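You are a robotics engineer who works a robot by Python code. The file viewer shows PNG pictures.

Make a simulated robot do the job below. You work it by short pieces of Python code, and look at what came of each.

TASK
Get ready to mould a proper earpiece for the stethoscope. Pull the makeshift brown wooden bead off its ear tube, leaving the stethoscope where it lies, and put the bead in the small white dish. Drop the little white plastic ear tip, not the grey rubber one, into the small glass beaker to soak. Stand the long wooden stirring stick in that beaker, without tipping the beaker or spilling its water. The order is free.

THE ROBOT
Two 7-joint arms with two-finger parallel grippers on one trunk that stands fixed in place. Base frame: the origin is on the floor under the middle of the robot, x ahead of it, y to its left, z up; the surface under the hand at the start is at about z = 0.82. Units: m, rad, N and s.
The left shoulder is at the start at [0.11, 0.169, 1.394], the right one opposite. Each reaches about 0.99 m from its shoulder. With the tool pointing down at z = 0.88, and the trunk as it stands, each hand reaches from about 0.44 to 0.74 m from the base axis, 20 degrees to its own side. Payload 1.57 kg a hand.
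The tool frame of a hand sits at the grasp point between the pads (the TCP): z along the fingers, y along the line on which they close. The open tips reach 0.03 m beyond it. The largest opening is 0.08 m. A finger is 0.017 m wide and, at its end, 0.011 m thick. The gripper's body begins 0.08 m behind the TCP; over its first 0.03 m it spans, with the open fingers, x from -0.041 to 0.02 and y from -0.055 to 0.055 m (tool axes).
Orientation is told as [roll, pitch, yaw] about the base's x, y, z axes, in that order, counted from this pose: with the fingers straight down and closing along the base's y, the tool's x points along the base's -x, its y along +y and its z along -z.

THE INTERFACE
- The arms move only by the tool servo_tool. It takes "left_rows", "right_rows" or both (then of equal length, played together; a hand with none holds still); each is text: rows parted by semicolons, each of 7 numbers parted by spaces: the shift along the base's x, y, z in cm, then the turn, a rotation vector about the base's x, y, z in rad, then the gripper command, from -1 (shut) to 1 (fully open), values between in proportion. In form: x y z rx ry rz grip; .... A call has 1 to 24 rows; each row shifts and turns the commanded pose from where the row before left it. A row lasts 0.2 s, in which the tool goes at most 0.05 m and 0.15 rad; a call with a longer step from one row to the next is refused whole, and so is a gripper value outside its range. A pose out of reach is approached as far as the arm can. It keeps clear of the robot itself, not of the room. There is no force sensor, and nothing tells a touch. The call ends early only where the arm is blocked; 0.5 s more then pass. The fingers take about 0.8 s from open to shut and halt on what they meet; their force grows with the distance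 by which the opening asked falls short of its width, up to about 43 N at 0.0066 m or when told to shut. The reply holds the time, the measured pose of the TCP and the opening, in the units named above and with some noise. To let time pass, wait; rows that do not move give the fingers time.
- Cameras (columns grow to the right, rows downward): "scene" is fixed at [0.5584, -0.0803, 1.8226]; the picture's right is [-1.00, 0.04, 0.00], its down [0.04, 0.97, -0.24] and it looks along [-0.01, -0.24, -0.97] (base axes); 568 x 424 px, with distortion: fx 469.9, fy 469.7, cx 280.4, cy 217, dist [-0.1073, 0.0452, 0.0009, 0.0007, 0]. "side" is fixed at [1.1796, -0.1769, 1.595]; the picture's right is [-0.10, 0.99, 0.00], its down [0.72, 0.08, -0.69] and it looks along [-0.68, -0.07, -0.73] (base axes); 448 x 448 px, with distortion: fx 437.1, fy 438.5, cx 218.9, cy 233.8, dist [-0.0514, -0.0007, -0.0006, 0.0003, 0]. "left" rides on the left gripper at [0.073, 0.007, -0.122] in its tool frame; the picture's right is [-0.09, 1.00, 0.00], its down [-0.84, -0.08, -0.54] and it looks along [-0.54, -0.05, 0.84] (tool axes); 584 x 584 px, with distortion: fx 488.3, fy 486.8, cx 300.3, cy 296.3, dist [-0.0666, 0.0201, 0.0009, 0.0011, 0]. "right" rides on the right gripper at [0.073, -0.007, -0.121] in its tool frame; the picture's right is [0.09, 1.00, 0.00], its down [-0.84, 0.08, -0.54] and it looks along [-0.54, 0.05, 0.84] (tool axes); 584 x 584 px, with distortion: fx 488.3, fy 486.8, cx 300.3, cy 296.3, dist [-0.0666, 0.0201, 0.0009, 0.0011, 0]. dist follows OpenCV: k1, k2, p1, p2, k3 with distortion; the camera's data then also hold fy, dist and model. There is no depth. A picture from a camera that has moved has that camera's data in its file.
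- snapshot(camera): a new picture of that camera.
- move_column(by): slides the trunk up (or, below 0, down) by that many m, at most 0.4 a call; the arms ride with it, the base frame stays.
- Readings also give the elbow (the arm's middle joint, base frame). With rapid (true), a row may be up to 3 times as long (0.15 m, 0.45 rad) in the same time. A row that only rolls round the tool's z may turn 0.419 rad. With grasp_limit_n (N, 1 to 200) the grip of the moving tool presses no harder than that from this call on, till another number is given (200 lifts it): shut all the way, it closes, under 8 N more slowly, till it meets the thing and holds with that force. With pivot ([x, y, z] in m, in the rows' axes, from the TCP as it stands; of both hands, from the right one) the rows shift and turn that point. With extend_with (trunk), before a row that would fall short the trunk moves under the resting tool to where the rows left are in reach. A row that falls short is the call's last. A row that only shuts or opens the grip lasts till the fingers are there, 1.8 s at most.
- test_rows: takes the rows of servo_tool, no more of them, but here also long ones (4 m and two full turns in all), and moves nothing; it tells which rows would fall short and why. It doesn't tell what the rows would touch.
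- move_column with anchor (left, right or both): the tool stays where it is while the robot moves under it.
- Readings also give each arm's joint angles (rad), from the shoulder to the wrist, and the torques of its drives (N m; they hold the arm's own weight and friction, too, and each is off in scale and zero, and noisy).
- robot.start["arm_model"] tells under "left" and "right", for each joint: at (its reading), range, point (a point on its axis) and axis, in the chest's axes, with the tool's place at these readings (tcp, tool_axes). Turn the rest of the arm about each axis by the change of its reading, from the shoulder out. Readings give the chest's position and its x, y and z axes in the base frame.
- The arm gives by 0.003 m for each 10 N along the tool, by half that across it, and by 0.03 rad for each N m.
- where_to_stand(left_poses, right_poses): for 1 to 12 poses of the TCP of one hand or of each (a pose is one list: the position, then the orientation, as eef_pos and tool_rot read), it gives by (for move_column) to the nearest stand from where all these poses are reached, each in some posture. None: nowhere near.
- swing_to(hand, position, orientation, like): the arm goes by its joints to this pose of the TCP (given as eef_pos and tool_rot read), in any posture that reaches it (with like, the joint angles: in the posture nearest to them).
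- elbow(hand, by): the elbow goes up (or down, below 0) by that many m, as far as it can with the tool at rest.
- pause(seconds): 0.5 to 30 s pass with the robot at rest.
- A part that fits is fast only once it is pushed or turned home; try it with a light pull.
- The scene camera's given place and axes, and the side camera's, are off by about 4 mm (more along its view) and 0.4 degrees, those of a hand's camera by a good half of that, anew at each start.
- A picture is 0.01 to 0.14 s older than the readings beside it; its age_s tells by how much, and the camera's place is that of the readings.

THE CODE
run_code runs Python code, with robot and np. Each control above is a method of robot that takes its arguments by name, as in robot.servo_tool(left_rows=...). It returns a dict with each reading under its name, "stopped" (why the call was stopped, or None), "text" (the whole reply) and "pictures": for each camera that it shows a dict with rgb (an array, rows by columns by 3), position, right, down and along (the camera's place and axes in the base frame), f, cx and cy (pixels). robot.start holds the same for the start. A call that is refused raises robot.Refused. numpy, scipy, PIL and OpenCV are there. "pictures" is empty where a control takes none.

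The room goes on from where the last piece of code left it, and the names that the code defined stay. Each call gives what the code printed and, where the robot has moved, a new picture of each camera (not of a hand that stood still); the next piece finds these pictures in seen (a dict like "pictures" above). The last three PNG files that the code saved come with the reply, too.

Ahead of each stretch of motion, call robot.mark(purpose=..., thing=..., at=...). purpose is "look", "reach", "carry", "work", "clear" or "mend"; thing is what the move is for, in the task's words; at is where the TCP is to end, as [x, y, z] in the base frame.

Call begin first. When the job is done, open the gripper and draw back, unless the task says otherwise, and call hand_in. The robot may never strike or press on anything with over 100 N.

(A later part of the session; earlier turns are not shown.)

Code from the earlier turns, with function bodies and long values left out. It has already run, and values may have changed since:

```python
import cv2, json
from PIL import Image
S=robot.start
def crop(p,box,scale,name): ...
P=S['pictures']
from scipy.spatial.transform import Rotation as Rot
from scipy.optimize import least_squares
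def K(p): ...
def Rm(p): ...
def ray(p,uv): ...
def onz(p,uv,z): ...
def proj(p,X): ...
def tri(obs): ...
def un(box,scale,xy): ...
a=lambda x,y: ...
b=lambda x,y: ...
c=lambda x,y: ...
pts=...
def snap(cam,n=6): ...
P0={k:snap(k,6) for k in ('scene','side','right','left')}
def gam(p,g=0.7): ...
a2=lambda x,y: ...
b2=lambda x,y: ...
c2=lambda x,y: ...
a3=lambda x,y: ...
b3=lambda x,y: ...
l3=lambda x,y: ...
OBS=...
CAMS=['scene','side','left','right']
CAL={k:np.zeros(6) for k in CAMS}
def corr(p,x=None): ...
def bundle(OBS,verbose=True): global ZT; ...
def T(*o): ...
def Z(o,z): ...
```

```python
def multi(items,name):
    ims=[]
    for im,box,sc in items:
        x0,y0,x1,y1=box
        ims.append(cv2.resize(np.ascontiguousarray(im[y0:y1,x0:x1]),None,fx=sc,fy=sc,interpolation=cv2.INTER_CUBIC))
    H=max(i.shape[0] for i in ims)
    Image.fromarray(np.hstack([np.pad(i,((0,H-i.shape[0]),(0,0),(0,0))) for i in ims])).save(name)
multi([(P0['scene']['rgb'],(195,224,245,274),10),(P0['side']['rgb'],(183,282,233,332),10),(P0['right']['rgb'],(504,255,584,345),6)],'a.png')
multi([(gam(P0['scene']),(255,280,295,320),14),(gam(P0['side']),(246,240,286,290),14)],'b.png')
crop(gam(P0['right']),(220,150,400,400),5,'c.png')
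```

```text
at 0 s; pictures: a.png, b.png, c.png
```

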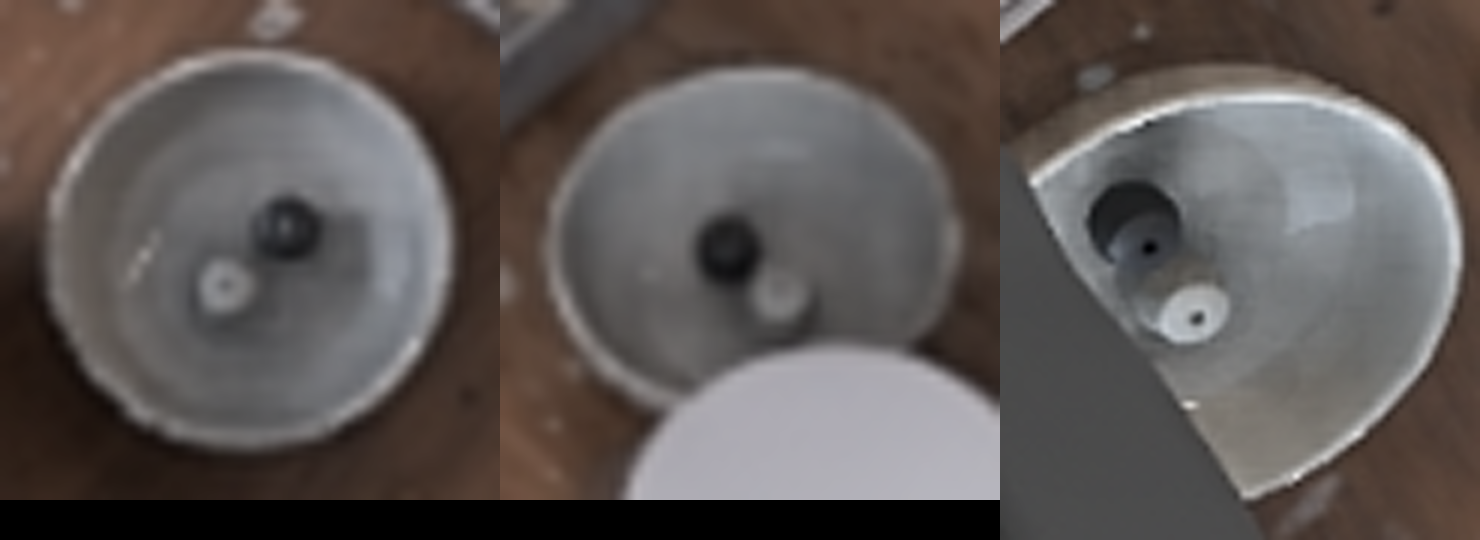

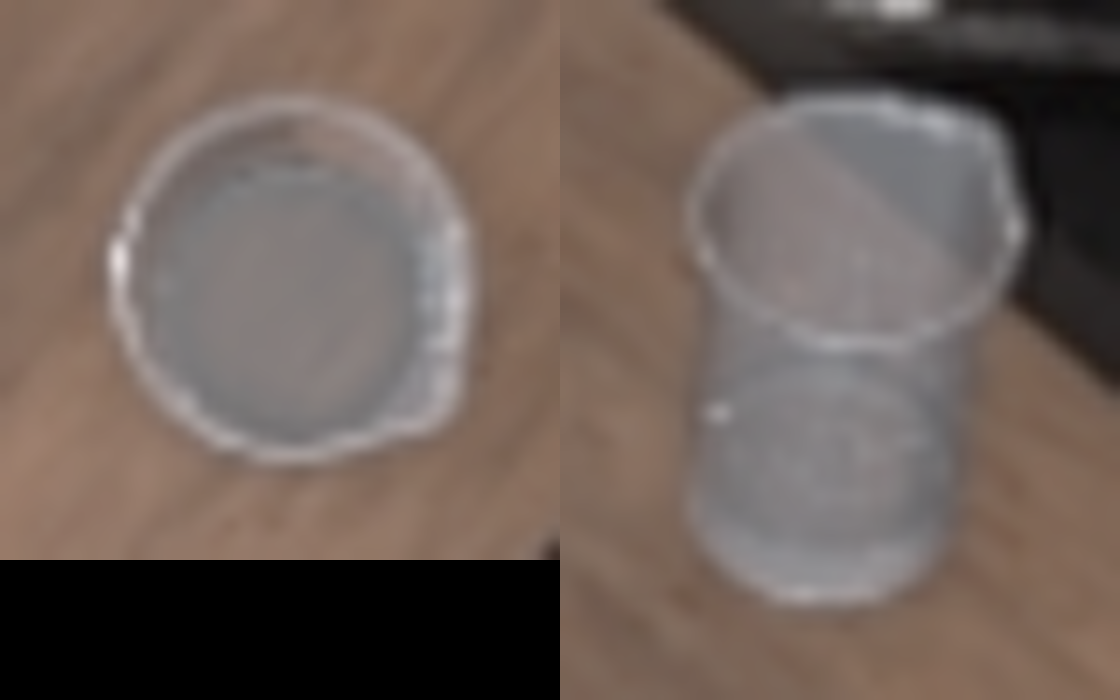

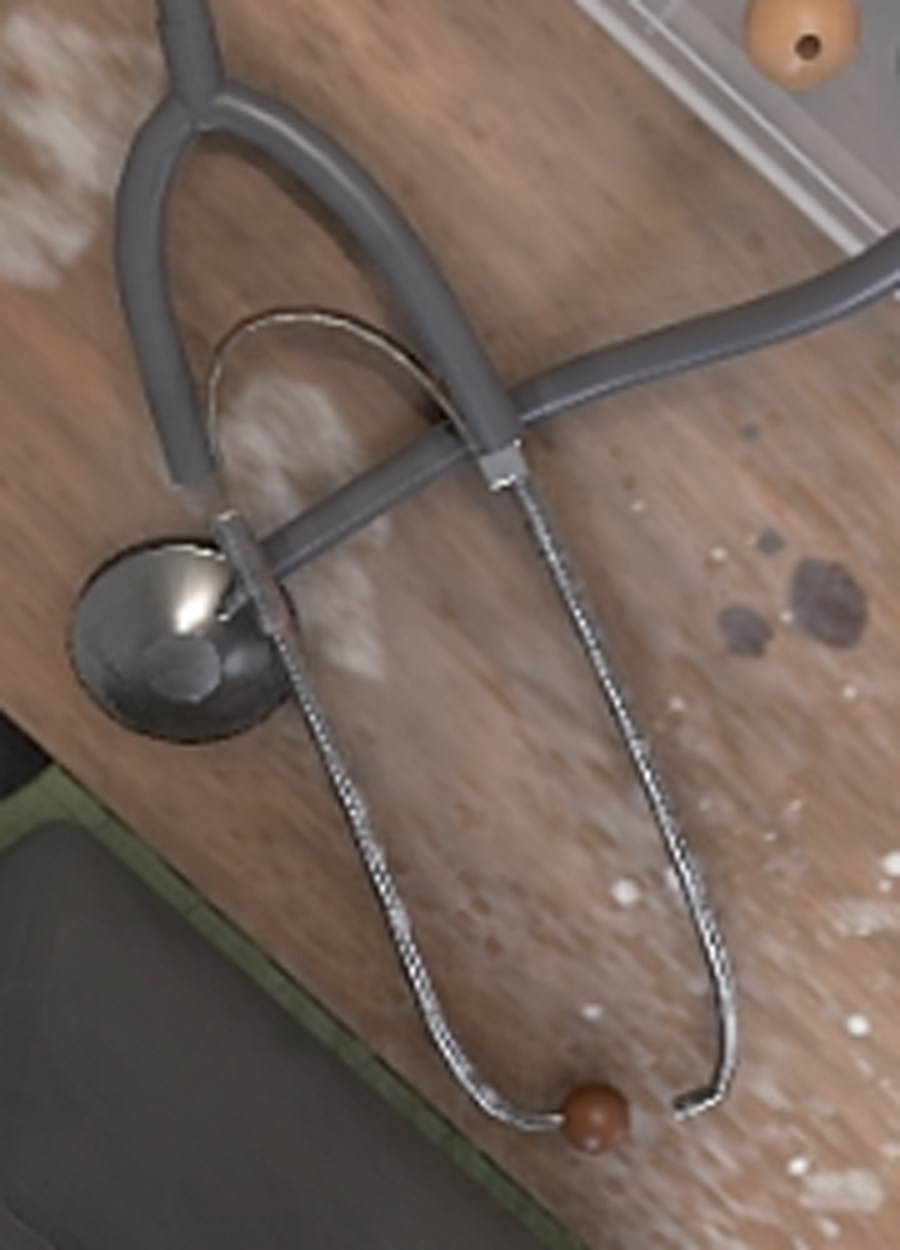

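```python
def fitcircle(obs,x0):
    def f(v):
        r=[]
        for p,uv in obs:
            q=onz(corr(p),uv,v[2]); r.append(np.hypot(*(q[:2]-v[:2]))-v[3])
        return np.array(r)*1000
    s=least_squares(f,x0); return s.x,np.round(s.fun,1)
A=lambda x,y:(P['scene'],un((195,224),10,(x,y)))
B=lambda x,y:(P['side'],un((183,282),10,(x-500,y)))
C=lambda x,y:(P['right'],un((504,255),6,(x-1000,y)))
print('dish',fitcircle([A(250,55),A(445,250),A(250,440),A(55,250),A(385,110),A(390,380),A(115,385),A(110,115),B(553,245),B(760,72),B(955,240),B(620,120),B(890,120),B(610,370),C(1040,180),C(1260,97),C(1455,245),C(1420,135),C(1380,415),C(1260,492)],[.68,-.25,.85,.04]))
print('white top',T(A(225,285),B(778,296),C(1196,317)))
print('grey top',T(A(285,226),B(727,245),C(1149,247)))
print('white base',Z(C(1165,280),.83), 'grey base',Z(C(1135,220),.83))
A=lambda x,y:(P['scene'],un((255,280),14,(x,y)))
B=lambda x,y:(P['side'],un((246,240),14,(x-560,y)))
print('beaker rim',fitcircle([A(295,103),A(118,270),A(290,455),A(465,270),A(170,155),A(170,400),A(415,155),B(695,215),B(850,100),B(860,345),B(750,305),B(970,305),B(745,130)],[.56,-.14,.88,.025]))
for xy in [(690,500),(825,600),(955,500)]: print('beaker bot',Z(B(*xy),.8235))
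c4=lambda x,y:(P['right'],un((220,150),5,(x,y)))
def curve(ptsA,polyB,pB):
    out=[]
    for o in ptsA:
        zs=np.linspace(.815,.86,451); Xs=np.array([Z(o,z) for z in zs]); uv=proj(corr(pB),Xs)
        pb=np.array([q[1] for q in polyB]); dd=[]
        for i in range(len(pb)-1):
            d=pb[i+1]-pb[i]; t=np.clip((uv-pb[i])@d/(d@d),0,1); dd.append(np.linalg.norm(uv-pb[i]-t[:,None]*d,axis=1))
        dd=np.min(dd,0); i=dd.argmin(); out.append(Xs[i]); print(Xs[i],round(dd[i],2))
    return np.array(out)
tubeA=[c4(*q) for q in [(205,500),(265,600),(320,735),(380,880),(425,1000),(460,1075),(495,1112),(530,1122),(560,1120)]]
tubeB=[c4(*q) for q in [(505,470),(570,590),(640,750),(700,915),(728,1010),(725,1080),(705,1103),(678,1110)]]
sA=[b2(*q) for q in [(439,260),(441,290),(456,350),(468,440),(477,530),(485,580),(497,607),(518,624),(545,624)]]
sB=[b2(*q) for q in [(565,260),(575,290),(596,360),(620,450),(634,520),(637,560),(632,598),(612,620)]]
print('A');tA=curve(tubeA,sA,P['side']);print('B');tB=curve(tubeB,sB,P['side'])
scA=[a2(*q) for q in [(760,420),(700,448),(630,480),(560,513),(525,533),(509,552),(507,570)]]
scB=[a2(*q) for q in [(800,492),(760,520),(690,562),(620,598),(570,617),(530,624),(513,607)]]
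print('A');tA2=curve(tubeA,scA,P['scene']);print('B');tB2=curve(tubeB,scB,P['scene'])
for k,o in {'boxtop near':[a2(299,567),b2(513,690)],'boxtop far':[a2(598,287),b2(240,270)],'boxtop back':[a2(97,374),b2(30,985)],'boxbot':[a2(372,632),b2(563,830)],'jar':pts['jarlid']}.items(): print(k,T(*o)[0])
```

```text
dish (array([ 0.6743, -0.2544,  0.8527,  0.041 ]), array([ 0.2,  0.2, -0.4, -0.3, -0.4,  0.2, -1.2,  0.3, -0.3,  0.4,  0.3, -0.5, -0.6,  1.3, -0.4, -0.7, -0.3,  1.8,  0.3,  0.1]))
white top (array([ 0.6808, -0.2483,  0.8425]), [array([-0.1,  0. ]), array([ 0.2, -0.2]), array([-0.5, -0.1])])
grey top (array([ 0.6685, -0.2604,  0.8414]), [array([-0.3,  0.1]), array([ 0.1, -0.3]), array([-0.5, -0.4])])
white base [ 0.6818 -0.2476  0.83  ] grey base [ 0.6707 -0.2569  0.83  ]
beaker rim (array([ 0.5616, -0.1412,  0.8918,  0.0242]), array([ 0. ,  0.2,  0.5,  0. , -0.1, -0.1, -0. ,  0.1,  0.1,  0.6, -0.2, -0.8, -0.3]))
beaker bot [ 0.5639 -0.1622  0.8235]
beaker bot [ 0.5817 -0.14    0.8235]
beaker bot [ 0.5596 -0.1199  0.8235]
A
[ 0.6392 -0.5205  0.8492] 0.19
[ 0.667  -0.5087  0.8346] 0.0
[ 0.6919 -0.4963  0.8415] 0.0
[ 0.7289 -0.4815  0.8364] 0.0
[ 0.7598 -0.4693  0.8355] 0.0
[ 0.7802 -0.4597  0.8348] 0.01
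[ 0.7906 -0.451   0.8341] 0.02
[ 0.7945 -0.4427  0.8322] 0.0
[ 0.7936 -0.4362  0.8319] 0.01
B
[ 0.6305 -0.4678  0.8451] 0.23
[ 0.6579 -0.4521  0.8376] 0.0
[ 0.6945 -0.4333  0.8339] 0.0
[ 0.7298 -0.4162  0.839 ] 0.0
[ 0.741  -0.4104  0.8552] 0.0
[ 0.7782 -0.4022  0.8327] 0.0
[ 0.7852 -0.4055  0.8326] 0.01
[ 0.7891 -0.4107  0.8311] 1.46
A
[ 0.6514 -0.5215  0.8259] 0.0
[ 0.6633 -0.5087  0.841 ] 0.0
[ 0.6938 -0.4962  0.8386] 0.0
[ 0.728  -0.4816  0.8377] 0.0
[ 0.7639 -0.4689  0.8304] 0.0
[ 0.7849 -0.4591  0.8293] 0.51
[ 0.7809 -0.4524  0.8452] 0.21
[ 0.7918 -0.4432  0.8352] 0.01
[ 0.7933 -0.4363  0.8322] 0.01
B
[ 0.633  -0.4673  0.8399] 0.0
[ 0.6582 -0.452   0.837 ] 0.0
[ 0.696  -0.4328  0.8316] 0.0
[ 0.7358 -0.4144  0.8309] 0.0
[ 0.7572 -0.4054  0.8348] 0.0
[ 0.7765 -0.4028  0.8348] 0.01
[ 0.7829 -0.4061  0.8353] 0.0
[ 0.7874 -0.4111  0.833 ] 0.01
boxtop near [ 0.8726 -0.4017  0.942 ]
boxtop far [ 0.7222 -0.548   0.9463]
boxtop back [ 0.9838 -0.514   0.947 ]
boxbot [ 0.8705 -0.4054  0.8267]
jar [ 0.7918 -0.2239  0.9387]
at 0 s; pictures: none, as the robot has not moved
```

```python
R0=np.diag([-1.,1,-1])
def rpy2R(r): return Rot.from_euler('xyz',r).as_matrix()@R0
def R2rpy(R): return Rot.from_matrix(R@R0.T).as_euler('xyz')
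def unit(v): v=np.array(v,float); return v/np.linalg.norm(v)
AM=S['arm_model']
CH=np.array(S['chest position']); CA=np.array(S['chest axes']).T
def fk(h,q,dz=0,allp=False):
    m=AM[h]; R=np.eye(3); t=np.zeros(3); ps=[]
    for i in range(7):
        p=np.array(m['point'][i]); ps.append(R@p+t)
        Ri=Rot.from_rotvec(np.array(m['axis'][i])*(q[i]-m['at'][i])).as_matrix()
        t=t+R@(p-Ri@p); R=R@Ri
    pos=CA@(R@np.array(m['tcp'])+t)+CH+[0,0,dz]; Rt=CA@R@np.array(m['tool_axes']).T
    if allp: return pos,Rt,np.array([CA@p+CH+[0,0,dz] for p in ps])
    return pos,Rt
def ik(h,pos,R,dz,q0=None,n=1):
    rg=np.array(AM[h]['range']); best=None
    rng=np.random.default_rng(0)
    for k in range(n):
        qs=np.clip(AM[h]['at'] if q0 is None else q0,rg[:,0]+1e-3,rg[:,1]-1e-3) if k==0 else rng.uniform(rg[:,0],rg[:,1])
        def f(q):
            p,Rt=fk(h,q,dz); return np.r_[p-pos,.2*Rot.from_matrix(Rt@R.T).as_rotvec(),1e-3*(q-qs)]
        s=least_squares(f,qs,bounds=(rg[:,0],rg[:,1]),max_nfev=60)
        e=np.linalg.norm(s.fun[:6])
        if best is None or e<best[1]-1e-4: best=(s.x,e)
        if e<5e-4: break
    return best
def frame(z,y):
    z=unit(z); y=np.array(y,float); y=unit(y-z*(y@z)); return np.c_[np.cross(y,z),y,z]
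def lean(az,tilt,roll=0):
    # fingers point toward azimuth az (deg), tilted from straight down; camera on the robot's (under) side for roll=0
    return Rot.from_euler('z',az,degrees=True).as_matrix()@Rot.from_euler('y',-tilt,degrees=True).as_matrix()@R0@Rot.from_euler('z',roll,degrees=True).as_matrix()
def wts(h,poses):
    try:
        r=robot.where_to_stand(**{h+'_poses':[list(map(float,p))+list(map(float,R2rpy(R))) for p,R in poses]}); return r['text']
    except robot.Refused as e: return 'REF '+str(e)
bead=np.array([.7932,-.4287,.8312])
for az in (0,-20,-45,-70,-90):
  for tilt in (20,30,40,50):
    R=lean(az,tilt); p=bead-R[:,2]*.022
    print('right',az,tilt,wts('right',[(p,R)]))
for name,pt in [('B1',[.735,-.414,.833]),('B2',[.695,-.433,.834]),('B3',[.658,-.452,.837])]:
  for tilt in (45,55,65,75):
    R=lean(-47,tilt); p=np.array(pt)-R[:,2]*.022
    print('left',name,tilt,wts('left',[(p,R)]))
```

```text
right 0 20 by: None
right 0 30 by: -0.3
right 0 40 by: -0.2
right 0 50 by: -0.2
right -20 20 by: None
right -20 30 by: -0.3
right -20 40 by: -0.2
right -20 50 by: -0.2
right -45 20 by: None
right -45 30 by: -0.3
right -45 40 by: -0.2
right -45 50 by: -0.2
right -70 20 by: None
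right -70 30 by: None
right -70 40 by: None
right -70 50 by: -0.3
right -90 20 by: None
right -90 30 by: None
right -90 40 by: None
right -90 50 by: None
left B1 45 by: None
left B1 55 by: None
left B1 65 by: -0.4
left B1 75 by: -0.5
left B2 45 by: None
left B2 55 by: None
left B2 65 by: -0.4
left B2 75 by: -0.4
left B3 45 by: None
left B3 55 by: -0.2
left B3 65 by: -0.4
left B3 75 by: -0.5
at 0 s; pictures: scene, side
```

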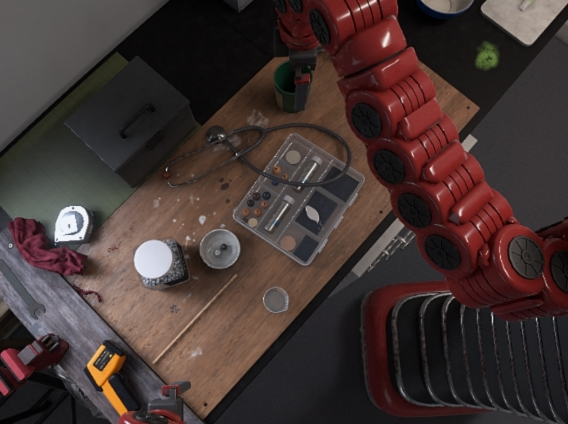

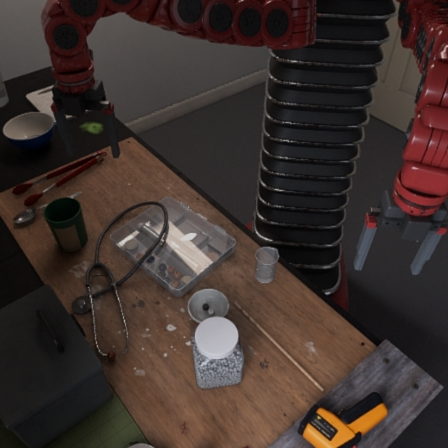

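```python
def toolpose(r,h): return np.array(r[h+'_eef_pos']),rpy2R(r[h+'_tool_rot'])
def draw(p,segs,box,sc,name,g=.7,cal=True):
    x0,y0,x1,y1=box
    im=cv2.resize(np.ascontiguousarray(gam(p,g)[y0:y1,x0:x1]),None,fx=sc,fy=sc,interpolation=cv2.INTER_CUBIC)
    q=corr(p) if cal else p
    for s in segs:
        col=(0,255,0)
        if isinstance(s,tuple): s,col=s
        uv=np.atleast_2d(proj(q,np.array(s))); uv=((uv-[x0,y0]+.5)*sc-.5)
        if len(uv)==1: cv2.drawMarker(im,tuple(int(round(v)) for v in uv[0]),col,cv2.MARKER_CROSS,10,1)
        else: cv2.polylines(im,[np.round(uv*16).astype(np.int32)],False,col,1,cv2.LINE_AA,4)
    Image.fromarray(im).save(name)
def fingers(pos,R,w):
    out=[]
    for s in (1,-1):
        y=s*w/2; yo=s*(w/2+.011)
        for L in ([[.0085,y,-.03],[.0085,y,.03],[-.0085,y,.03],[-.0085,y,-.03]],[[.0085,y,.03],[.0085,yo,.03],[.0085,yo,.0]]):
            out.append(pos+np.array(L)@R.T)
    return out
draw(P0['right'],fingers(*toolpose(S,'right'),.08),(0,160,584,500),2,'a.png',g=.5)
draw(P0['left'],fingers(*toolpose(S,'left'),.08),(0,160,584,500),2,'b.png',g=.5)
draw(P0['side'],fingers(*toolpose(S,'left'),.08)+fingers(*toolpose(S,'right'),.08),(330,130,448,290),7,'c.png',g=.5)
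for k,o in {'box c1':[a(452,462),b(508,445)],'box c2':[a(692,133),b(243,228)],'box c3':[a(977,312),b(470,66)],'box c4':[a(742,660),b(744,245)]}.items(): print(k,T(*o))
tub=[(P['right'],q) for q in [(330,229),(360,219),(390,208),(415,188),(440,152),(462,115),(475,70),(480,20),(255,150),(249,110),(250,60),(260,15)]]
sc_=[a(*q) for q in [(478,228),(520,268),(575,297),(640,323),(700,336),(780,336),(850,320),(900,285),(917,235),(900,180),(840,130),(770,103),(700,100),(640,108),(585,122)]]
def curve(ptsA,polyB,pB,z0=.815,z1=.89):
    out=[]
    for o in ptsA:
        zs=np.linspace(z0,z1,151); Xs=np.array([Z(o,z) for z in zs]); uv=proj(corr(pB),Xs)
        pb=np.array([q[1] for q in polyB]); dd=[]
        for i in range(len(pb)-1):
            d=pb[i+1]-pb[i]; t=np.clip((uv-pb[i])@d/(d@d),0,1); dd.append(np.linalg.norm(uv-pb[i]-t[:,None]*d,axis=1))
        dd=np.min(dd,0); i=dd.argmin(); out.append(Xs[i]); print(Xs[i],round(dd[i],2))
    return np.array(out)
tubing=curve(tub,sc_,P['scene'])
for h in ('left','right'):
  for q2 in (.4,.45,.5,.55,.6):
    p,R,ps=fk(h,[0,q2,0,0,0,0,0],0,True); print(h,q2,p,ps[5],ps[3])
```

```text
box c1 (array([ 0.6451, -0.3243,  0.8523]), [array([-0. ,  0.2]), array([-0.2, -0.1])])
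box c2 (array([ 0.5079, -0.5061,  0.8535]), [array([0. , 0.5]), array([-0.4, -0.2])])
box c3 (array([ 0.359 , -0.3961,  0.8573]), [array([-0. , -0.6]), array([0.5, 0.2])])
box c4 (array([ 0.4975, -0.2114,  0.8598]), [array([ 0. , -0.1]), array([0.1, 0. ])])
[ 0.6235 -0.4593  0.8275] 0.01
[ 0.6054 -0.4359  0.841 ] 0.02
[ 0.5847 -0.4165  0.8615] 0.07
[ 0.5628 -0.4021  0.87  ] 0.07
[ 0.5327 -0.3894  0.8705] 0.05
[ 0.5035 -0.3814  0.875 ] 0.04
[ 0.4728 -0.3802  0.875 ] 0.03
[ 0.4422 -0.3852  0.875 ] 0.06
[ 0.5573 -0.531   0.8265] 0.03
[ 0.5252 -0.5374  0.826 ] 0.03
[ 0.4875 -0.5382  0.827 ] 0.0
[ 0.4557 -0.532   0.83  ] 0.03
left 0.4 [0.854  0.1627 0.8963] [0.6536 0.1627 0.9743] [0.5203 0.1627 1.1206]
left 0.45 [0.898  0.1627 0.9984] [0.6883 0.1627 1.0455] [0.5346 0.1627 1.1703]
left 0.5 [0.9264 0.1627 1.1059] [0.7119 0.1627 1.1211] [0.5413 0.1627 1.2215]
left 0.55 [0.9383 0.1627 1.2164] [0.724  0.1627 1.1994] [0.5402 0.1627 1.2732]
left 0.6 [0.9336 0.1627 1.3274] [0.7242 0.1627 1.2787] [0.5315 0.1627 1.3242]
right 0.4 [ 0.8424 -0.2025  0.9334] [ 0.642  -0.2025  1.0113] [ 0.5194 -0.2025  1.1588]
right 0.45 [ 0.8816 -0.2025  1.033 ] [ 0.6718 -0.2025  1.0801] [ 0.5286 -0.2025  1.2076]
right 0.5 [ 0.9055 -0.2025  1.1374] [ 0.691  -0.2025  1.1526] [ 0.5303 -0.2025  1.2573]
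right 0.55 [ 0.9135 -0.2025  1.2441] [ 0.6992 -0.2025  1.2271] [ 0.5247 -0.2025  1.3066]
right 0.6 [ 0.9055 -0.2025  1.3509] [ 0.6961 -0.2025  1.302 ] [ 0.5117 -0.2025  1.3546]
at 0 s; pictures: a.png, b.png, c.png
```

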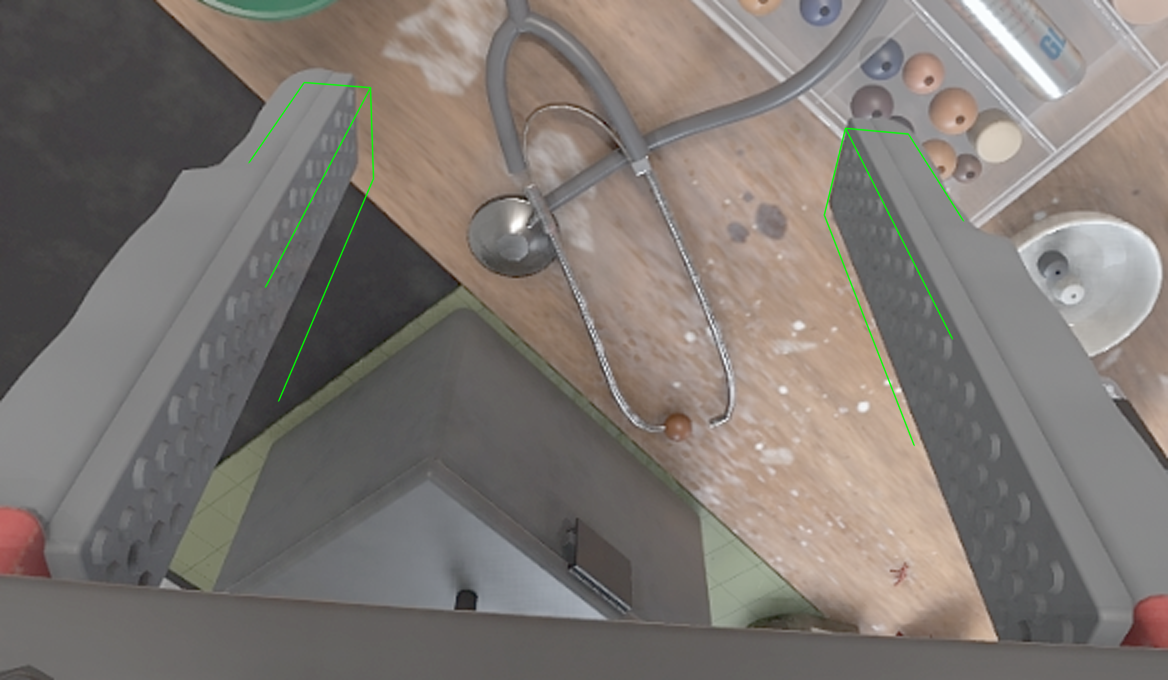

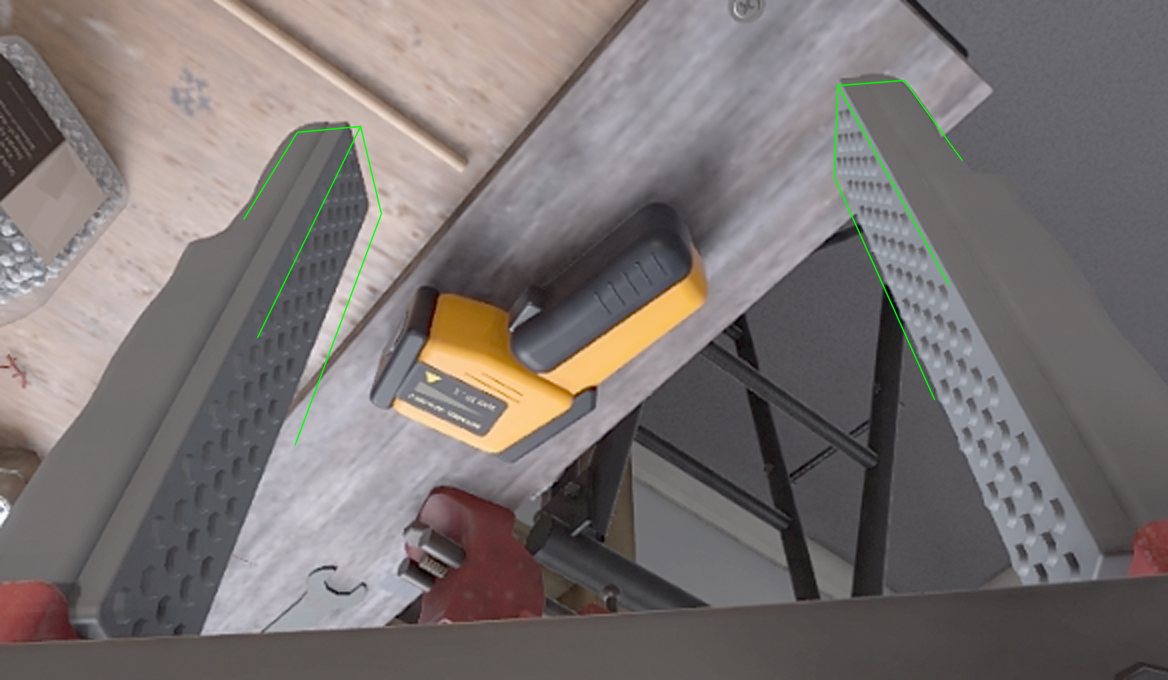

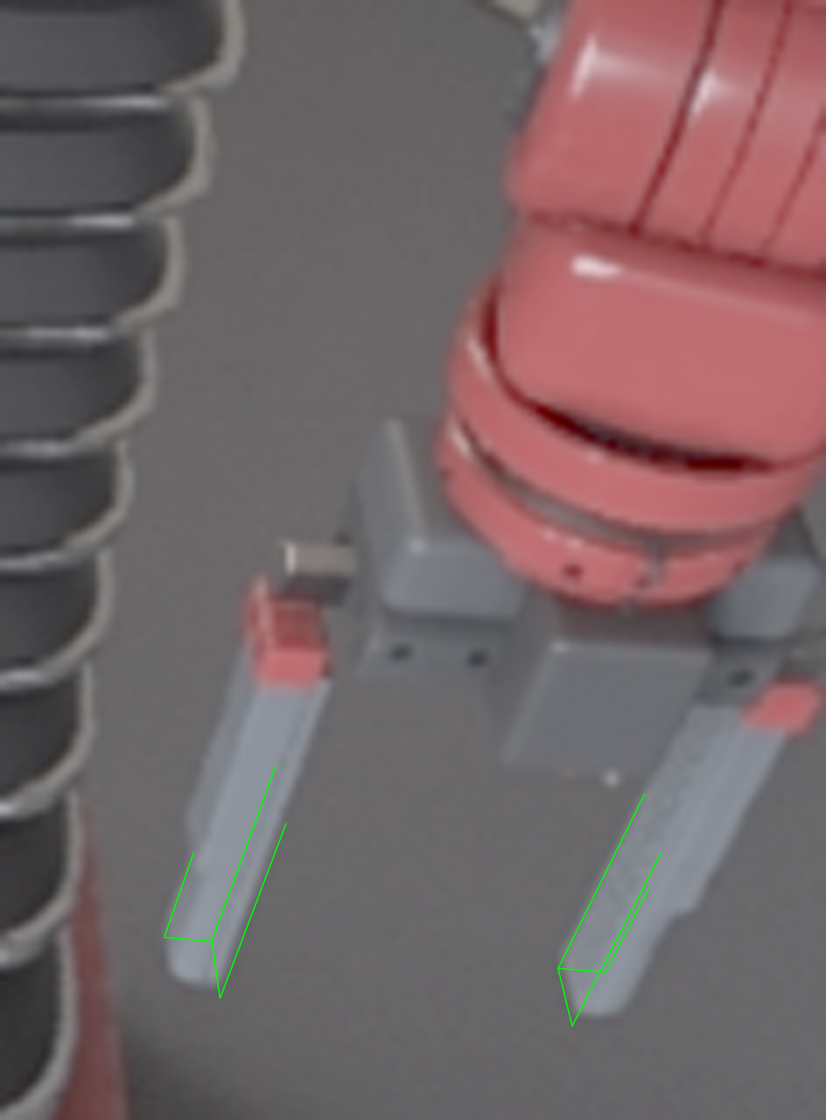

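```python
sd_=[b(*q) for q in [(265,416),(300,392),(340,355),(380,310),(420,260),(450,212),(464,165),(460,122),(438,97),(400,92),(350,102),(300,130),(250,170),(210,220),(192,270),(186,325)]]
tubing=curve(tub,sd_,P['side'])
multi([(gam(P0['right'],.45),(125,185,205,275),7),(gam(P0['right'],.45),(400,205,480,295),7)],'a.png')
multi([(gam(P0['left'],.45),(125,205,205,295),7),(gam(P0['left'],.45),(400,185,480,275),7)],'b.png')
crop(gam(P0['right'],.7),(230,0,530,260),4,'c.png')
```

```text
[ 0.6212 -0.4599  0.8325] 0.02
[ 0.6037 -0.4366  0.845 ] 0.01
[ 0.5851 -0.4163  0.8605] 0.03
[ 0.5632 -0.4018  0.869 ] 0.04
[ 0.5326 -0.3896  0.871 ] 0.05
[ 0.5036 -0.3811  0.874 ] 0.04
[ 0.4729 -0.3799  0.874 ] 0.04
[ 0.4422 -0.3854  0.8755] 0.03
[ 0.5586 -0.5313  0.822 ] 0.18
[ 0.5259 -0.5377  0.823 ] 0.01
[ 0.4874 -0.5382  0.8275] 0.02
[ 0.4558 -0.5323  0.8265] 0.05
at 0 s; pictures: a.png, b.png, c.png
```

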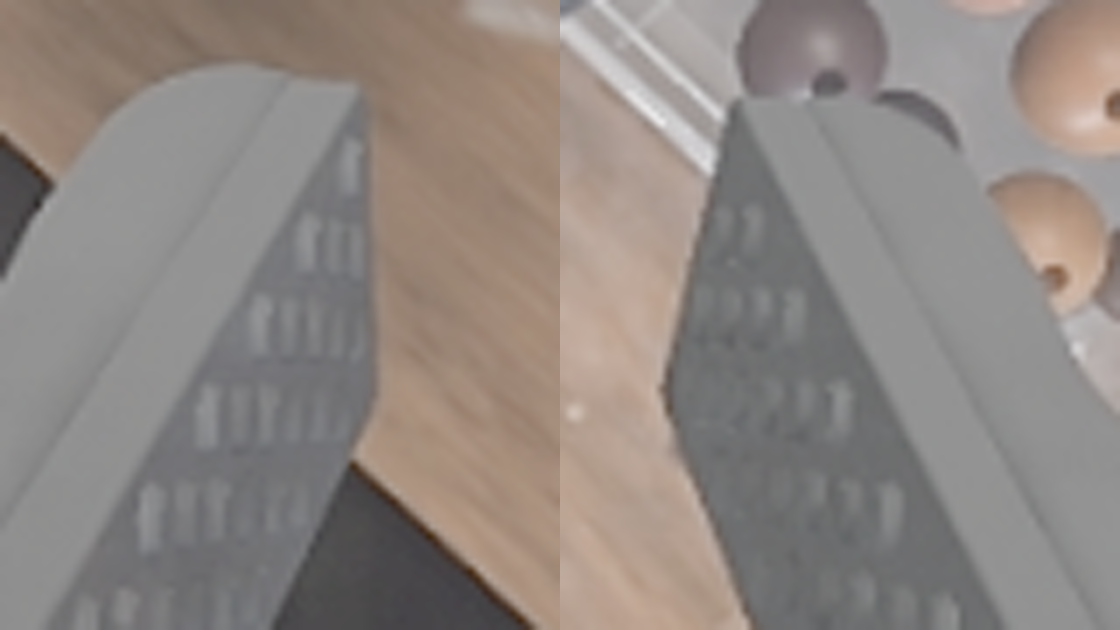

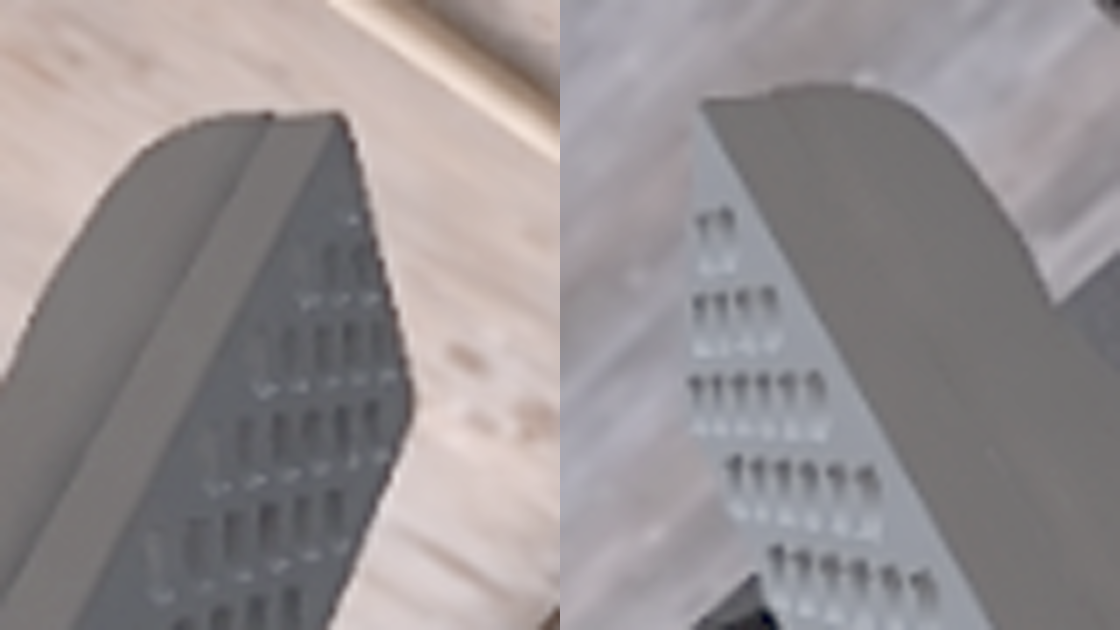

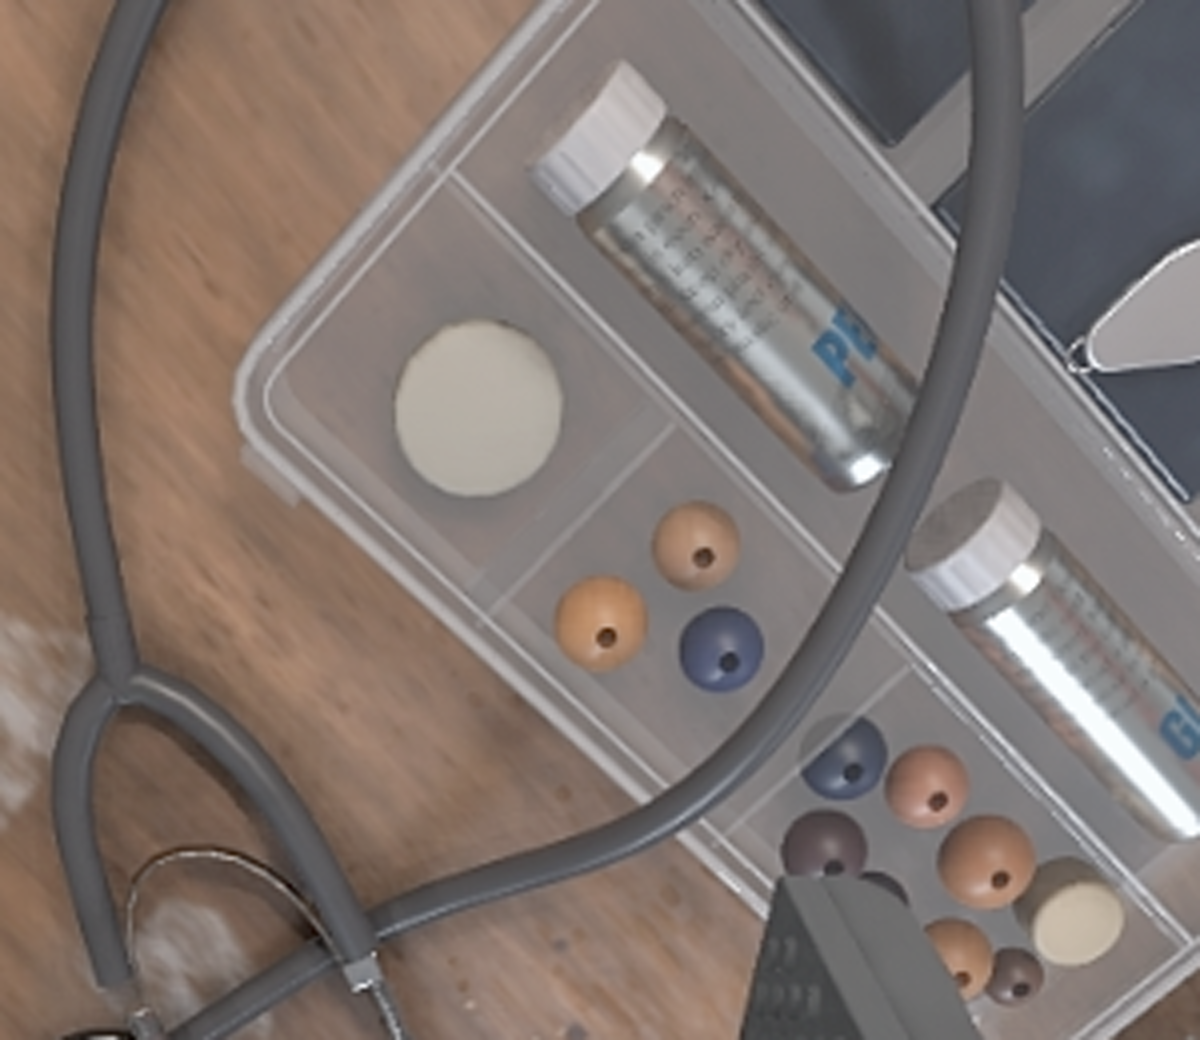

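```python
# link model with coupled segments
def Rx(a): return Rot.from_rotvec([a,0,0]).as_matrix()
def rot(ax,a):
    c,s=np.cos(a),np.sin(a)
    if ax==0: return np.array([[1,0,0],[0,c,-s],[0,s,c]])
    if ax==1: return np.array([[c,0,s],[0,1,0],[-s,0,c]])
    return np.array([[c,-s,0],[s,c,0],[0,0,1]])
def chain(h,q,L,sg):
    a_,b_,s2,l23,s3,l34,s4,l45,l56,s6,l67,lt,o3,o4,o5,o6,o7=L
    side=1 if h=='left' else -1
    p=np.array([.1055,side*.16935,.0859]); R=np.eye(3); pts=[];axs=[];nodes=[p]
    def joint(ax,sgn,ang,n,s):
        nonlocal p,R
        ps=[];A=R[:,ax]*sgn*n
        for i in range(n):
            ps.append(p); nodes.append(p); R=R@rot(ax,sgn*ang)
            if i<n-1: p=p-R[:,2]*s
        pts.append(np.mean(ps,0)); axs.append(A)
    joint(2,sg[0],q[0],1,0); p=p+R@[a_,0,-b_]
    joint(1,sg[1],q[1],3,s2); p=p+R@[o3,0,-l23]
    joint(0,sg[2],q[2],2,s3); p=p+R@[o4,0,-l34]
    joint(1,sg[3],q[3],4,s4); p=p+R@[o5,0,-l45]
    joint(2,sg[4],q[4],1,0); p=p+R@[o6,0,-l56]
    joint(1,sg[5],q[5],3,s6); p=p+R@[o7,0,-l67]
    joint(2,sg[6],q[6],1,0); p=p+R@[0,0,-lt]
    return p,R,np.array(pts),np.array(axs),np.array(nodes)
import itertools
SG={};RT={}
for h in('left','right'):
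    best=min(((np.abs(chain(h,AM[h]['at'],np.ones(17)*.05,sg)[3]-np.array(AM[h]['axis'])).max(),sg) for sg in itertools.product((1,-1),repeat=7)))
    SG[h]=best[1]; print(h,best)
    RT[h]=chain(h,AM[h]['at'],np.ones(17)*.05,SG[h])[1].T@np.array(AM[h]['tool_axes']).T; print(RT[h])
def f(L):
    r=[]
    for h in('left','right'):
        p,R,pt,ax,_=chain(h,AM[h]['at'],L,SG[h]); r+=list((pt-np.array(AM[h]['point'])).ravel())+list(p-AM[h]['tcp'])
    L0=np.array([0,.1,.06,.06,.06,.1,.04,.06,.1,.04,.04,.155,0,0,0,0,0])
    return np.r_[r,(L-L0)*np.r_[np.ones(12)*.003,np.ones(5)*.03]]
s=least_squares(f,np.ones(17)*.05); LL=s.x; print(LL,np.abs(s.fun[:48]).max())
```

```text
left (np.float64(0.006465680451494482), (1, -1, 1, -1, 1, -1, 1))
[[-1.     -0.      0.0034]
 [-0.      1.     -0.0009]
 [-0.0034 -0.0009 -1.    ]]
right (np.float64(0.00929329337729845), (-1, -1, -1, -1, -1, -1, -1))
[[-1.      0.      0.0035]
 [ 0.      1.     -0.0005]
 [-0.0035 -0.0005 -1.    ]]
[ 0.034   0.1026  0.0751  0.0228  0.0526  0.0104  0.1378 -0.1388  0.1831 -0.1077  0.1272  0.155   0.0535 -0.0004  0.0236 -0.1745  0.0762] 0.019458408256913452
at 0 s; pictures: none, as the robot has not moved
```

```python
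def chain(h,q,L,sg):
    a_,b_,s2,l23,s3,l34,s4,l45,l56,s6,l67,lt=L
    side=1 if h=='left' else -1
    p=np.array([.1055,side*.16935,.0859]); R=np.eye(3); pts=[];axs=[];nodes=[p]
    def joint(ax,sgn,ang,n,s):
        nonlocal p,R
        A=R[:,ax]*sgn*n
        for i in range(n):
            nodes.append(p); R=R@rot(ax,sgn*ang)
            if i<n-1: p=p-R[:,2]*s
        pts.append(p); axs.append(A)
    joint(2,sg[0],q[0],1,0); p=p+R@[a_,0,-b_]
    joint(1,sg[1],q[1],3,s2); p=p-R[:,2]*l23
    joint(0,sg[2],q[2],2,s3); p=p-R[:,2]*l34
    joint(1,sg[3],q[3],4,s4); p=p-R[:,2]*l45
    joint(2,sg[4],q[4],1,0); p=p-R[:,2]*l56
    joint(1,sg[5],q[5],3,s6); p=p-R[:,2]*l67
    joint(2,sg[6],q[6],1,0); p=p-R[:,2]*lt
    return p,R,np.array(pts),np.array(axs),np.array(nodes)
def f(L):
    r=[]
    for h in('left','right'):
        p,R,pt,ax,_=chain(h,AM[h]['at'],L,SG[h]); r+=list(((pt@CA.T*0+pt)-np.array(AM[h]['point'])@CA.T).ravel())+list(p-CA@np.array(AM[h]['tcp']))
    return np.r_[r,(L-.057)*.002]
s=least_squares(f,np.ones(12)*.05); LL=s.x; print(LL,np.abs(s.fun[:48]).max()); print(s.fun[:48].reshape(-1,3))
for h in('left','right'):
    p,R,pt,ax,nd=chain(h,S[h+'_joint angles'],LL,SG[h]); print(p+CH,S[h+'_eef_pos'],pt[3]+CH,S[h+'_elbow'])
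```

```text
[0.001  0.0859 0.0571 0.0592 0.0558 0.0577 0.0575 0.0576 0.0545 0.0576 0.06   0.155 ] 0.0010813600000000034
[[ 0.     -0.0011  0.0003]
 [ 0.0002 -0.001   0.    ]
 [ 0.0001 -0.0008  0.    ]
 [-0.0001 -0.0008  0.    ]
 [-0.     -0.0008 -0.    ]
 [-0.0001 -0.0008 -0.    ]
 [-0.0001 -0.0009 -0.    ]
 [-0.     -0.0008 -0.    ]
 [ 0.     -0.0011  0.0003]
 [ 0.0001 -0.001  -0.    ]
 [-0.      0.0001  0.0001]
 [ 0.      0.0002  0.    ]
 [-0.      0.0002 -0.0001]
 [-0.      0.0002 -0.    ]
 [-0.      0.0002  0.    ]
 [-0.0001  0.0001  0.    ]]
[0.7096 0.0437 1.0817] [0.712, 0.0426, 1.0796] [0.5215 0.0991 1.3282] [0.5227, 0.0998, 1.3301]
[ 0.5059 -0.4952  1.1143] [0.5108, -0.4968, 1.1137] [ 0.4182 -0.3252  1.3318] [0.4161, -0.3255, 1.3347]
at 0 s; pictures: none, as the robot has not moved
```

```python
RG={h:np.array(AM[h]['range']) for h in AM}
def FK(h,q,dz=0):
    p,R,pt,ax,nd=chain(h,q,LL,SG[h]); o=CH+[0,0,dz]
    return p+o,R@R0,nd+o
def IK(h,pos,R,dz,q0=None,n=6,extra=None,seed=0):
    rg=RG[h]; rng=np.random.default_rng(seed); out=[]
    for k in range(n):
        qs=np.clip(q0 if q0 is not None else AM[h]['at'],rg[:,0]+1e-3,rg[:,1]-1e-3) if k==0 else np.r_[rng.uniform(-1.2,1.2),rng.uniform(.3,.62),rng.uniform(-.5,.5),rng.uniform(-.2,.4),rng.uniform(-2,2),rng.uniform(-.6,.6),rng.uniform(-2.5,2.5)]
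        def f(q):
            p,Rt,nd=FK(h,q,dz); r=np.r_[p-pos,.2*Rot.from_matrix(Rt@R.T).as_rotvec(),3e-4*(q-qs)]
            return r if extra is None else np.r_[r,extra(nd)]
        s=least_squares(f,qs,bounds=(rg[:,0],rg[:,1]),max_nfev=40)
        out.append((np.linalg.norm(s.fun[:6]),s.x))
        if extra is None and out[-1][0]<5e-4: break
    return sorted(out,key=lambda t:t[0])
import time; t0=time.time()
for dz in (-.15,-.25):
  for az in (0,-30,-45,-60,-75):
    row=[]
    for tilt in (20,25,30,35,40,45):
        R=lean(az,tilt); e,q=IK('right',bead-R[:,2]*.026,R,dz,n=1)[0]; row.append(round(e*1000))
    print(dz,az,row)
print(time.time()-t0)
```

```text
-0.15 0 [15, 2, 0, 0, 0, 0]
-0.15 -30 [11, 0, 0, 0, 0, 0]
-0.15 -45 [17, 4, 0, 0, 0, 0]
-0.15 -60 [26, 16, 7, 0, 0, 0]
-0.15 -75 [38, 32, 26, 22, 18, 15]
-0.25 0 [17, 4, 0, 0, 0, 0]
-0.25 -30 [13, 0, 0, 0, 0, 0]
-0.25 -45 [19, 6, 0, 0, 0, 0]
-0.25 -60 [28, 17, 7, 0, 0, 0]
-0.25 -75 [40, 33, 26, 20, 15, 10]
4.694278240203857
at 0 s; pictures: none, as the robot has not moved
```

```python
from scipy.interpolate import CubicSpline
def dense(Pn,n=80):
    Pn=np.array(Pn); t=np.r_[0,np.cumsum(np.linalg.norm(np.diff(Pn,axis=0),axis=1))]; return CubicSpline(t,Pn)(np.linspace(0,t[-1],n))
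TA=dense([[.728,-.4815,.837],[.761,-.469,.8348],[.781,-.4596,.8335],[.791,-.451,.8328],[.7943,-.4427,.8322],[.7936,-.4362,.8317],bead],120)
TB=dense([[.695,-.433,.835],[.735,-.414,.834],[.7572,-.4054,.8335],[.777,-.4025,.833],[.7845,-.4057,.8325],[.7885,-.411,.832]],100)
def boxdist(Pt,lo,hi): return np.linalg.norm(np.maximum(np.maximum(lo-Pt,Pt-hi),0),axis=1)
def fingerclear(pos,R,w,tubes,ZT=.8227):
    zs=[];ds=[]
    for s in (1,-1):
        ys=sorted([s*w/2,s*(w/2+.011)]); lo=np.array([-.0085,ys[0],-.05]);hi=np.array([.0085,ys[1],.03])
        cs=np.array([[x,y,z] for x in(-.0085,.0085) for y,z in[(s*w/2,.03),(s*(w/2+.007),.03),(s*(w/2+.011),.027)]])
        zs.append((pos+cs@R.T)[:,2].min()-ZT); ds.append(boxdist((tubes-pos)@R,lo,hi).min()-.0023)
    return min(zs),min(ds)
TU=np.vstack([TA,TB])
for az,tilt in [(-20,27),(-30,27),(-45,29),(-52,32),(-60,36),(-66,42)]:
    best=[]
    for roll in range(-50,51,5):
        R=lean(az,tilt,roll)
        for bx in np.arange(-.005,.0051,.001):
            for m in np.arange(0,.007,.0005):
                pos=bead-R@[bx,0,.03-m]
                z,d=fingerclear(pos,R,.021,TU); z2,d2=fingerclear(pos,R,.014,TU)
                if z>.0005 and min(d,d2)>.0003: best.append((round(min(m,.0085-abs(bx))*1000,1),roll,round(bx*1000),round(m*1000,1),round(z*1000,1),round(min(d,d2)*1000,1)))
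    print(az,tilt,[tuple(map(float,t)) for t in sorted(best,reverse=True)[:3]])
```

```text
-20 27 [(1.0, 50.0, 5.0, 1.0, 0.5, 0.5), (0.5, 50.0, 5.0, 0.5, 0.9, 0.7), (0.5, 50.0, 4.0, 0.5, 0.7, 1.2)]
-30 27 [(1.5, 40.0, 5.0, 1.5, 0.8, 0.6), (1.0, 50.0, 5.0, 1.0, 0.5, 3.2), (1.0, 45.0, 5.0, 1.0, 0.9, 2.0)]
-45 29 [(3.0, 25.0, 5.0, 3.0, 0.8, 0.5), (2.5, 30.0, 5.0, 2.5, 0.6, 1.8), (2.5, 25.0, 5.0, 2.5, 1.2, 0.8)]
-52 32 [(3.5, 20.0, 5.0, 3.5, 0.6, 1.2), (3.5, 15.0, 5.0, 3.5, 1.3, 0.4), (3.5, 15.0, 4.0, 3.5, 0.8, 0.5)]
-60 36 [(4.5, 5.0, 4.0, 4.5, 1.3, 0.6), (4.5, 5.0, 3.0, 4.5, 0.7, 0.6), (4.0, 10.0, 4.0, 4.0, 0.9, 1.6)]
-66 42 [(5.5, 0.0, 3.0, 5.5, 0.7, 1.1), (5.0, 0.0, 3.0, 5.0, 1.1, 1.4), (4.5, 5.0, 4.0, 5.0, 0.8, 2.1)]
at 0 s; pictures: none, as the robot has not moved
```

```python
def armpts(h,q,dz):
    p,R,nd=FK(h,q,dz); nd=np.vstack([nd[2:],p-R[:,2]*.125])
    return np.vstack([nd,(nd[1:]+nd[:-1])/2])
G=np.array([.6045,-.436,.843])
t0=time.time()
for dz in (-.15,-.22,-.3):
    Ls={};Rs={}
    for az,tilt in [(-48,45),(-48,55),(-48,65),(-60,60)]:
        R=lean(az,tilt,180); pos=G-R[:,2]*.02; sol=[]
        for zz in (.9,1.3):
            r=IK('left',pos,R,dz,n=3,extra=lambda nd:[.004*(nd[8][2]-zz)])
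            sol+=[q for e,q in r if e<.002]
        Ls[az,tilt]=sol
    for az,tilt in [(0,40),(-30,27),(-45,29),(-60,36)]:
        R=lean(az,tilt,-60); pos=bead-R[:,2]*.026; sol=[]
        for tgt in ([.5,-.3,1.4],[.4,-.6,1.2]):
            r=IK('right',pos,R,dz,n=2,extra=lambda nd:.004*(nd[8]-tgt))
            sol+=[q for e,q in r if e<.002]
        Rs[az,tilt]=sol
    for kl,sl in Ls.items():
        row=[]
        for kr,sr in Rs.items():
            ds=[np.linalg.norm(armpts('left',a_,dz)[:,None]-armpts('right',b_,dz)[None],axis=2).min() for a_ in sl for b_ in sr]
            row.append((kr,(round(min(ds)*100),round(max(ds)*100)) if ds else None))
        print(dz,kl,row)
print(time.time()-t0)
```

```text
-0.15 (-48, 45) [((0, 40), (5, 13)), ((-30, 27), (7, 12)), ((-45, 29), (6, 10)), ((-60, 36), (3, 7))]
-0.15 (-48, 55) [((0, 40), (6, 16)), ((-30, 27), (8, 15)), ((-45, 29), (7, 14)), ((-60, 36), (6, 11))]
-0.15 (-48, 65) [((0, 40), (12, 19)), ((-30, 27), (13, 19)), ((-45, 29), (13, 18)), ((-60, 36), (12, 15))]
-0.15 (-60, 60) [((0, 40), (12, 17)), ((-30, 27), (14, 19)), ((-45, 29), (14, 17)), ((-60, 36), (12, 14))]
-0.22 (-48, 45) [((0, 40), (2, 11)), ((-30, 27), (4, 8)), ((-45, 29), (4, 5)), ((-60, 36), (2, 4))]
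-0.22 (-48, 55) [((0, 40), (4, 14)), ((-30, 27), (7, 12)), ((-45, 29), (7, 11)), ((-60, 36), (7, 9))]
-0.22 (-48, 65) [((0, 40), (10, 18)), ((-30, 27), (11, 16)), ((-45, 29), (12, 14)), ((-60, 36), (10, 13))]
-0.22 (-60, 60) [((0, 40), (10, 17)), ((-30, 27), (12, 16)), ((-45, 29), (13, 14)), ((-60, 36), (11, 13))]
-0.3 (-48, 45) [((0, 40), (1, 10)), ((-30, 27), (1, 3)), ((-45, 29), (0, 1)), ((-60, 36), (2, 3))]
-0.3 (-48, 55) [((0, 40), (0, 12)), ((-30, 27), (2, 7)), ((-45, 29), (2, 4)), ((-60, 36), (1, 3))]
-0.3 (-48, 65) [((0, 40), (5, 15)), ((-30, 27), (6, 10)), ((-45, 29), (7, 8)), ((-60, 36), (5, 7))]
-0.3 (-60, 60) [((0, 40), (6, 16)), ((-30, 27), (8, 11)), ((-45, 29), (8, 9)), ((-60, 36), (6, 7))]
10.827649116516113
at 0 s; pictures: none, as the robot has not moved
```

```python
def ring(c,n,r,k=24):
    n=unit(n); u=unit(np.cross(n,[.3,.2,1.1])); v=np.cross(n,u); t=np.linspace(0,2*np.pi,k+1)[:,None]
    return c+r*(np.cos(t)*u+np.sin(t)*v)
for cam,box,nm in (('scene',(240,0,568,330),'a.png'),('side',(0,0,448,280),'b.png')):
    segs=[]
    for h in('left','right'):
        p,R,nd=FK(h,S[h+'_joint angles']); segs.append(nd)
        for c_ in nd[2:]: segs.append((ring(c_,c_-P0[cam]['position'],.045),(255,255,0)))
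        segs.append((ring(P0[h]['position'],P0[h]['position']-P0[cam]['position'],.012),(0,255,255)))
    draw(P0[cam],segs,box,3,nm)
Gt=np.array([.6045,-.436,.847])
for dz in (-.06,-.09,-.12,-.15):
    Ls={};Rs={}
    for az,tilt in [(-50,50),(-50,55),(-50,60)]:
        R=lean(az,tilt,180); pos=Gt-R[:,2]*.03; sol=[]
        for zz in (.9,1.3):
            r=IK('left',pos,R,dz,n=4,extra=lambda nd:[.004*(nd[8][2]-zz)])
            sol+=[q for e,q in r if e<.002]
        Ls[az,tilt]=sol
    for az,tilt in [(-45,31),(-52,34),(-60,38),(-66,44)]:
        R=lean(az,tilt,0); pos=bead-R[:,2]*.026; sol=[]
        for tgt in ([.5,-.3,1.4],[.4,-.6,1.2]):
            r=IK('right',pos,R,dz,n=2,extra=lambda nd:.004*(nd[8]-tgt))
            sol+=[q for e,q in r if e<.002]
        Rs[az,tilt]=sol
    for kl,sl in Ls.items():
        row=[]
        for kr,sr in Rs.items():
            ds=[np.linalg.norm(armpts('left',a_,dz)[:,None]-armpts('right',b_,dz)[None],axis=2).min() for a_ in sl for b_ in sr]
            row.append((kr,(round(min(ds)*100),round(max(ds)*100)) if ds else None))
        print(dz,kl,len(sl),row)
```

```text
-0.06 (-50, 50) 8 [((-45, 31), (7, 11)), ((-52, 34), (6, 9)), ((-60, 38), None), ((-66, 44), None)]
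-0.06 (-50, 55) 8 [((-45, 31), (10, 13)), ((-52, 34), (9, 12)), ((-60, 38), None), ((-66, 44), None)]
-0.06 (-50, 60) 8 [((-45, 31), (11, 15)), ((-52, 34), (10, 14)), ((-60, 38), None), ((-66, 44), None)]
-0.09 (-50, 50) 8 [((-45, 31), (8, 13)), ((-52, 34), (7, 12)), ((-60, 38), (4, 8)), ((-66, 44), None)]
-0.09 (-50, 55) 8 [((-45, 31), (9, 15)), ((-52, 34), (8, 14)), ((-60, 38), (6, 10)), ((-66, 44), None)]
-0.09 (-50, 60) 4 [((-45, 31), (12, 17)), ((-52, 34), (11, 16)), ((-60, 38), (9, 12)), ((-66, 44), None)]
-0.12 (-50, 50) 8 [((-45, 31), (7, 13)), ((-52, 34), (6, 12)), ((-60, 38), (5, 10)), ((-66, 44), (2, 6))]
-0.12 (-50, 55) 4 [((-45, 31), (9, 15)), ((-52, 34), (8, 14)), ((-60, 38), (8, 12)), ((-66, 44), (4, 8))]
-0.12 (-50, 60) 4 [((-45, 31), (11, 17)), ((-52, 34), (10, 16)), ((-60, 38), (10, 14)), ((-66, 44), (7, 10))]
-0.15 (-50, 50) 8 [((-45, 31), (7, 13)), ((-52, 34), (7, 12)), ((-60, 38), (6, 10)), ((-66, 44), (4, 7))]
-0.15 (-50, 55) 4 [((-45, 31), (9, 15)), ((-52, 34), (8, 14)), ((-60, 38), (8, 12)), ((-66, 44), (6, 9))]
-0.15 (-50, 60) 4 [((-45, 31), (12, 17)), ((-52, 34), (11, 16)), ((-60, 38), (10, 14)), ((-66, 44), (7, 12))]
at 0 s; pictures: a.png, b.png
```

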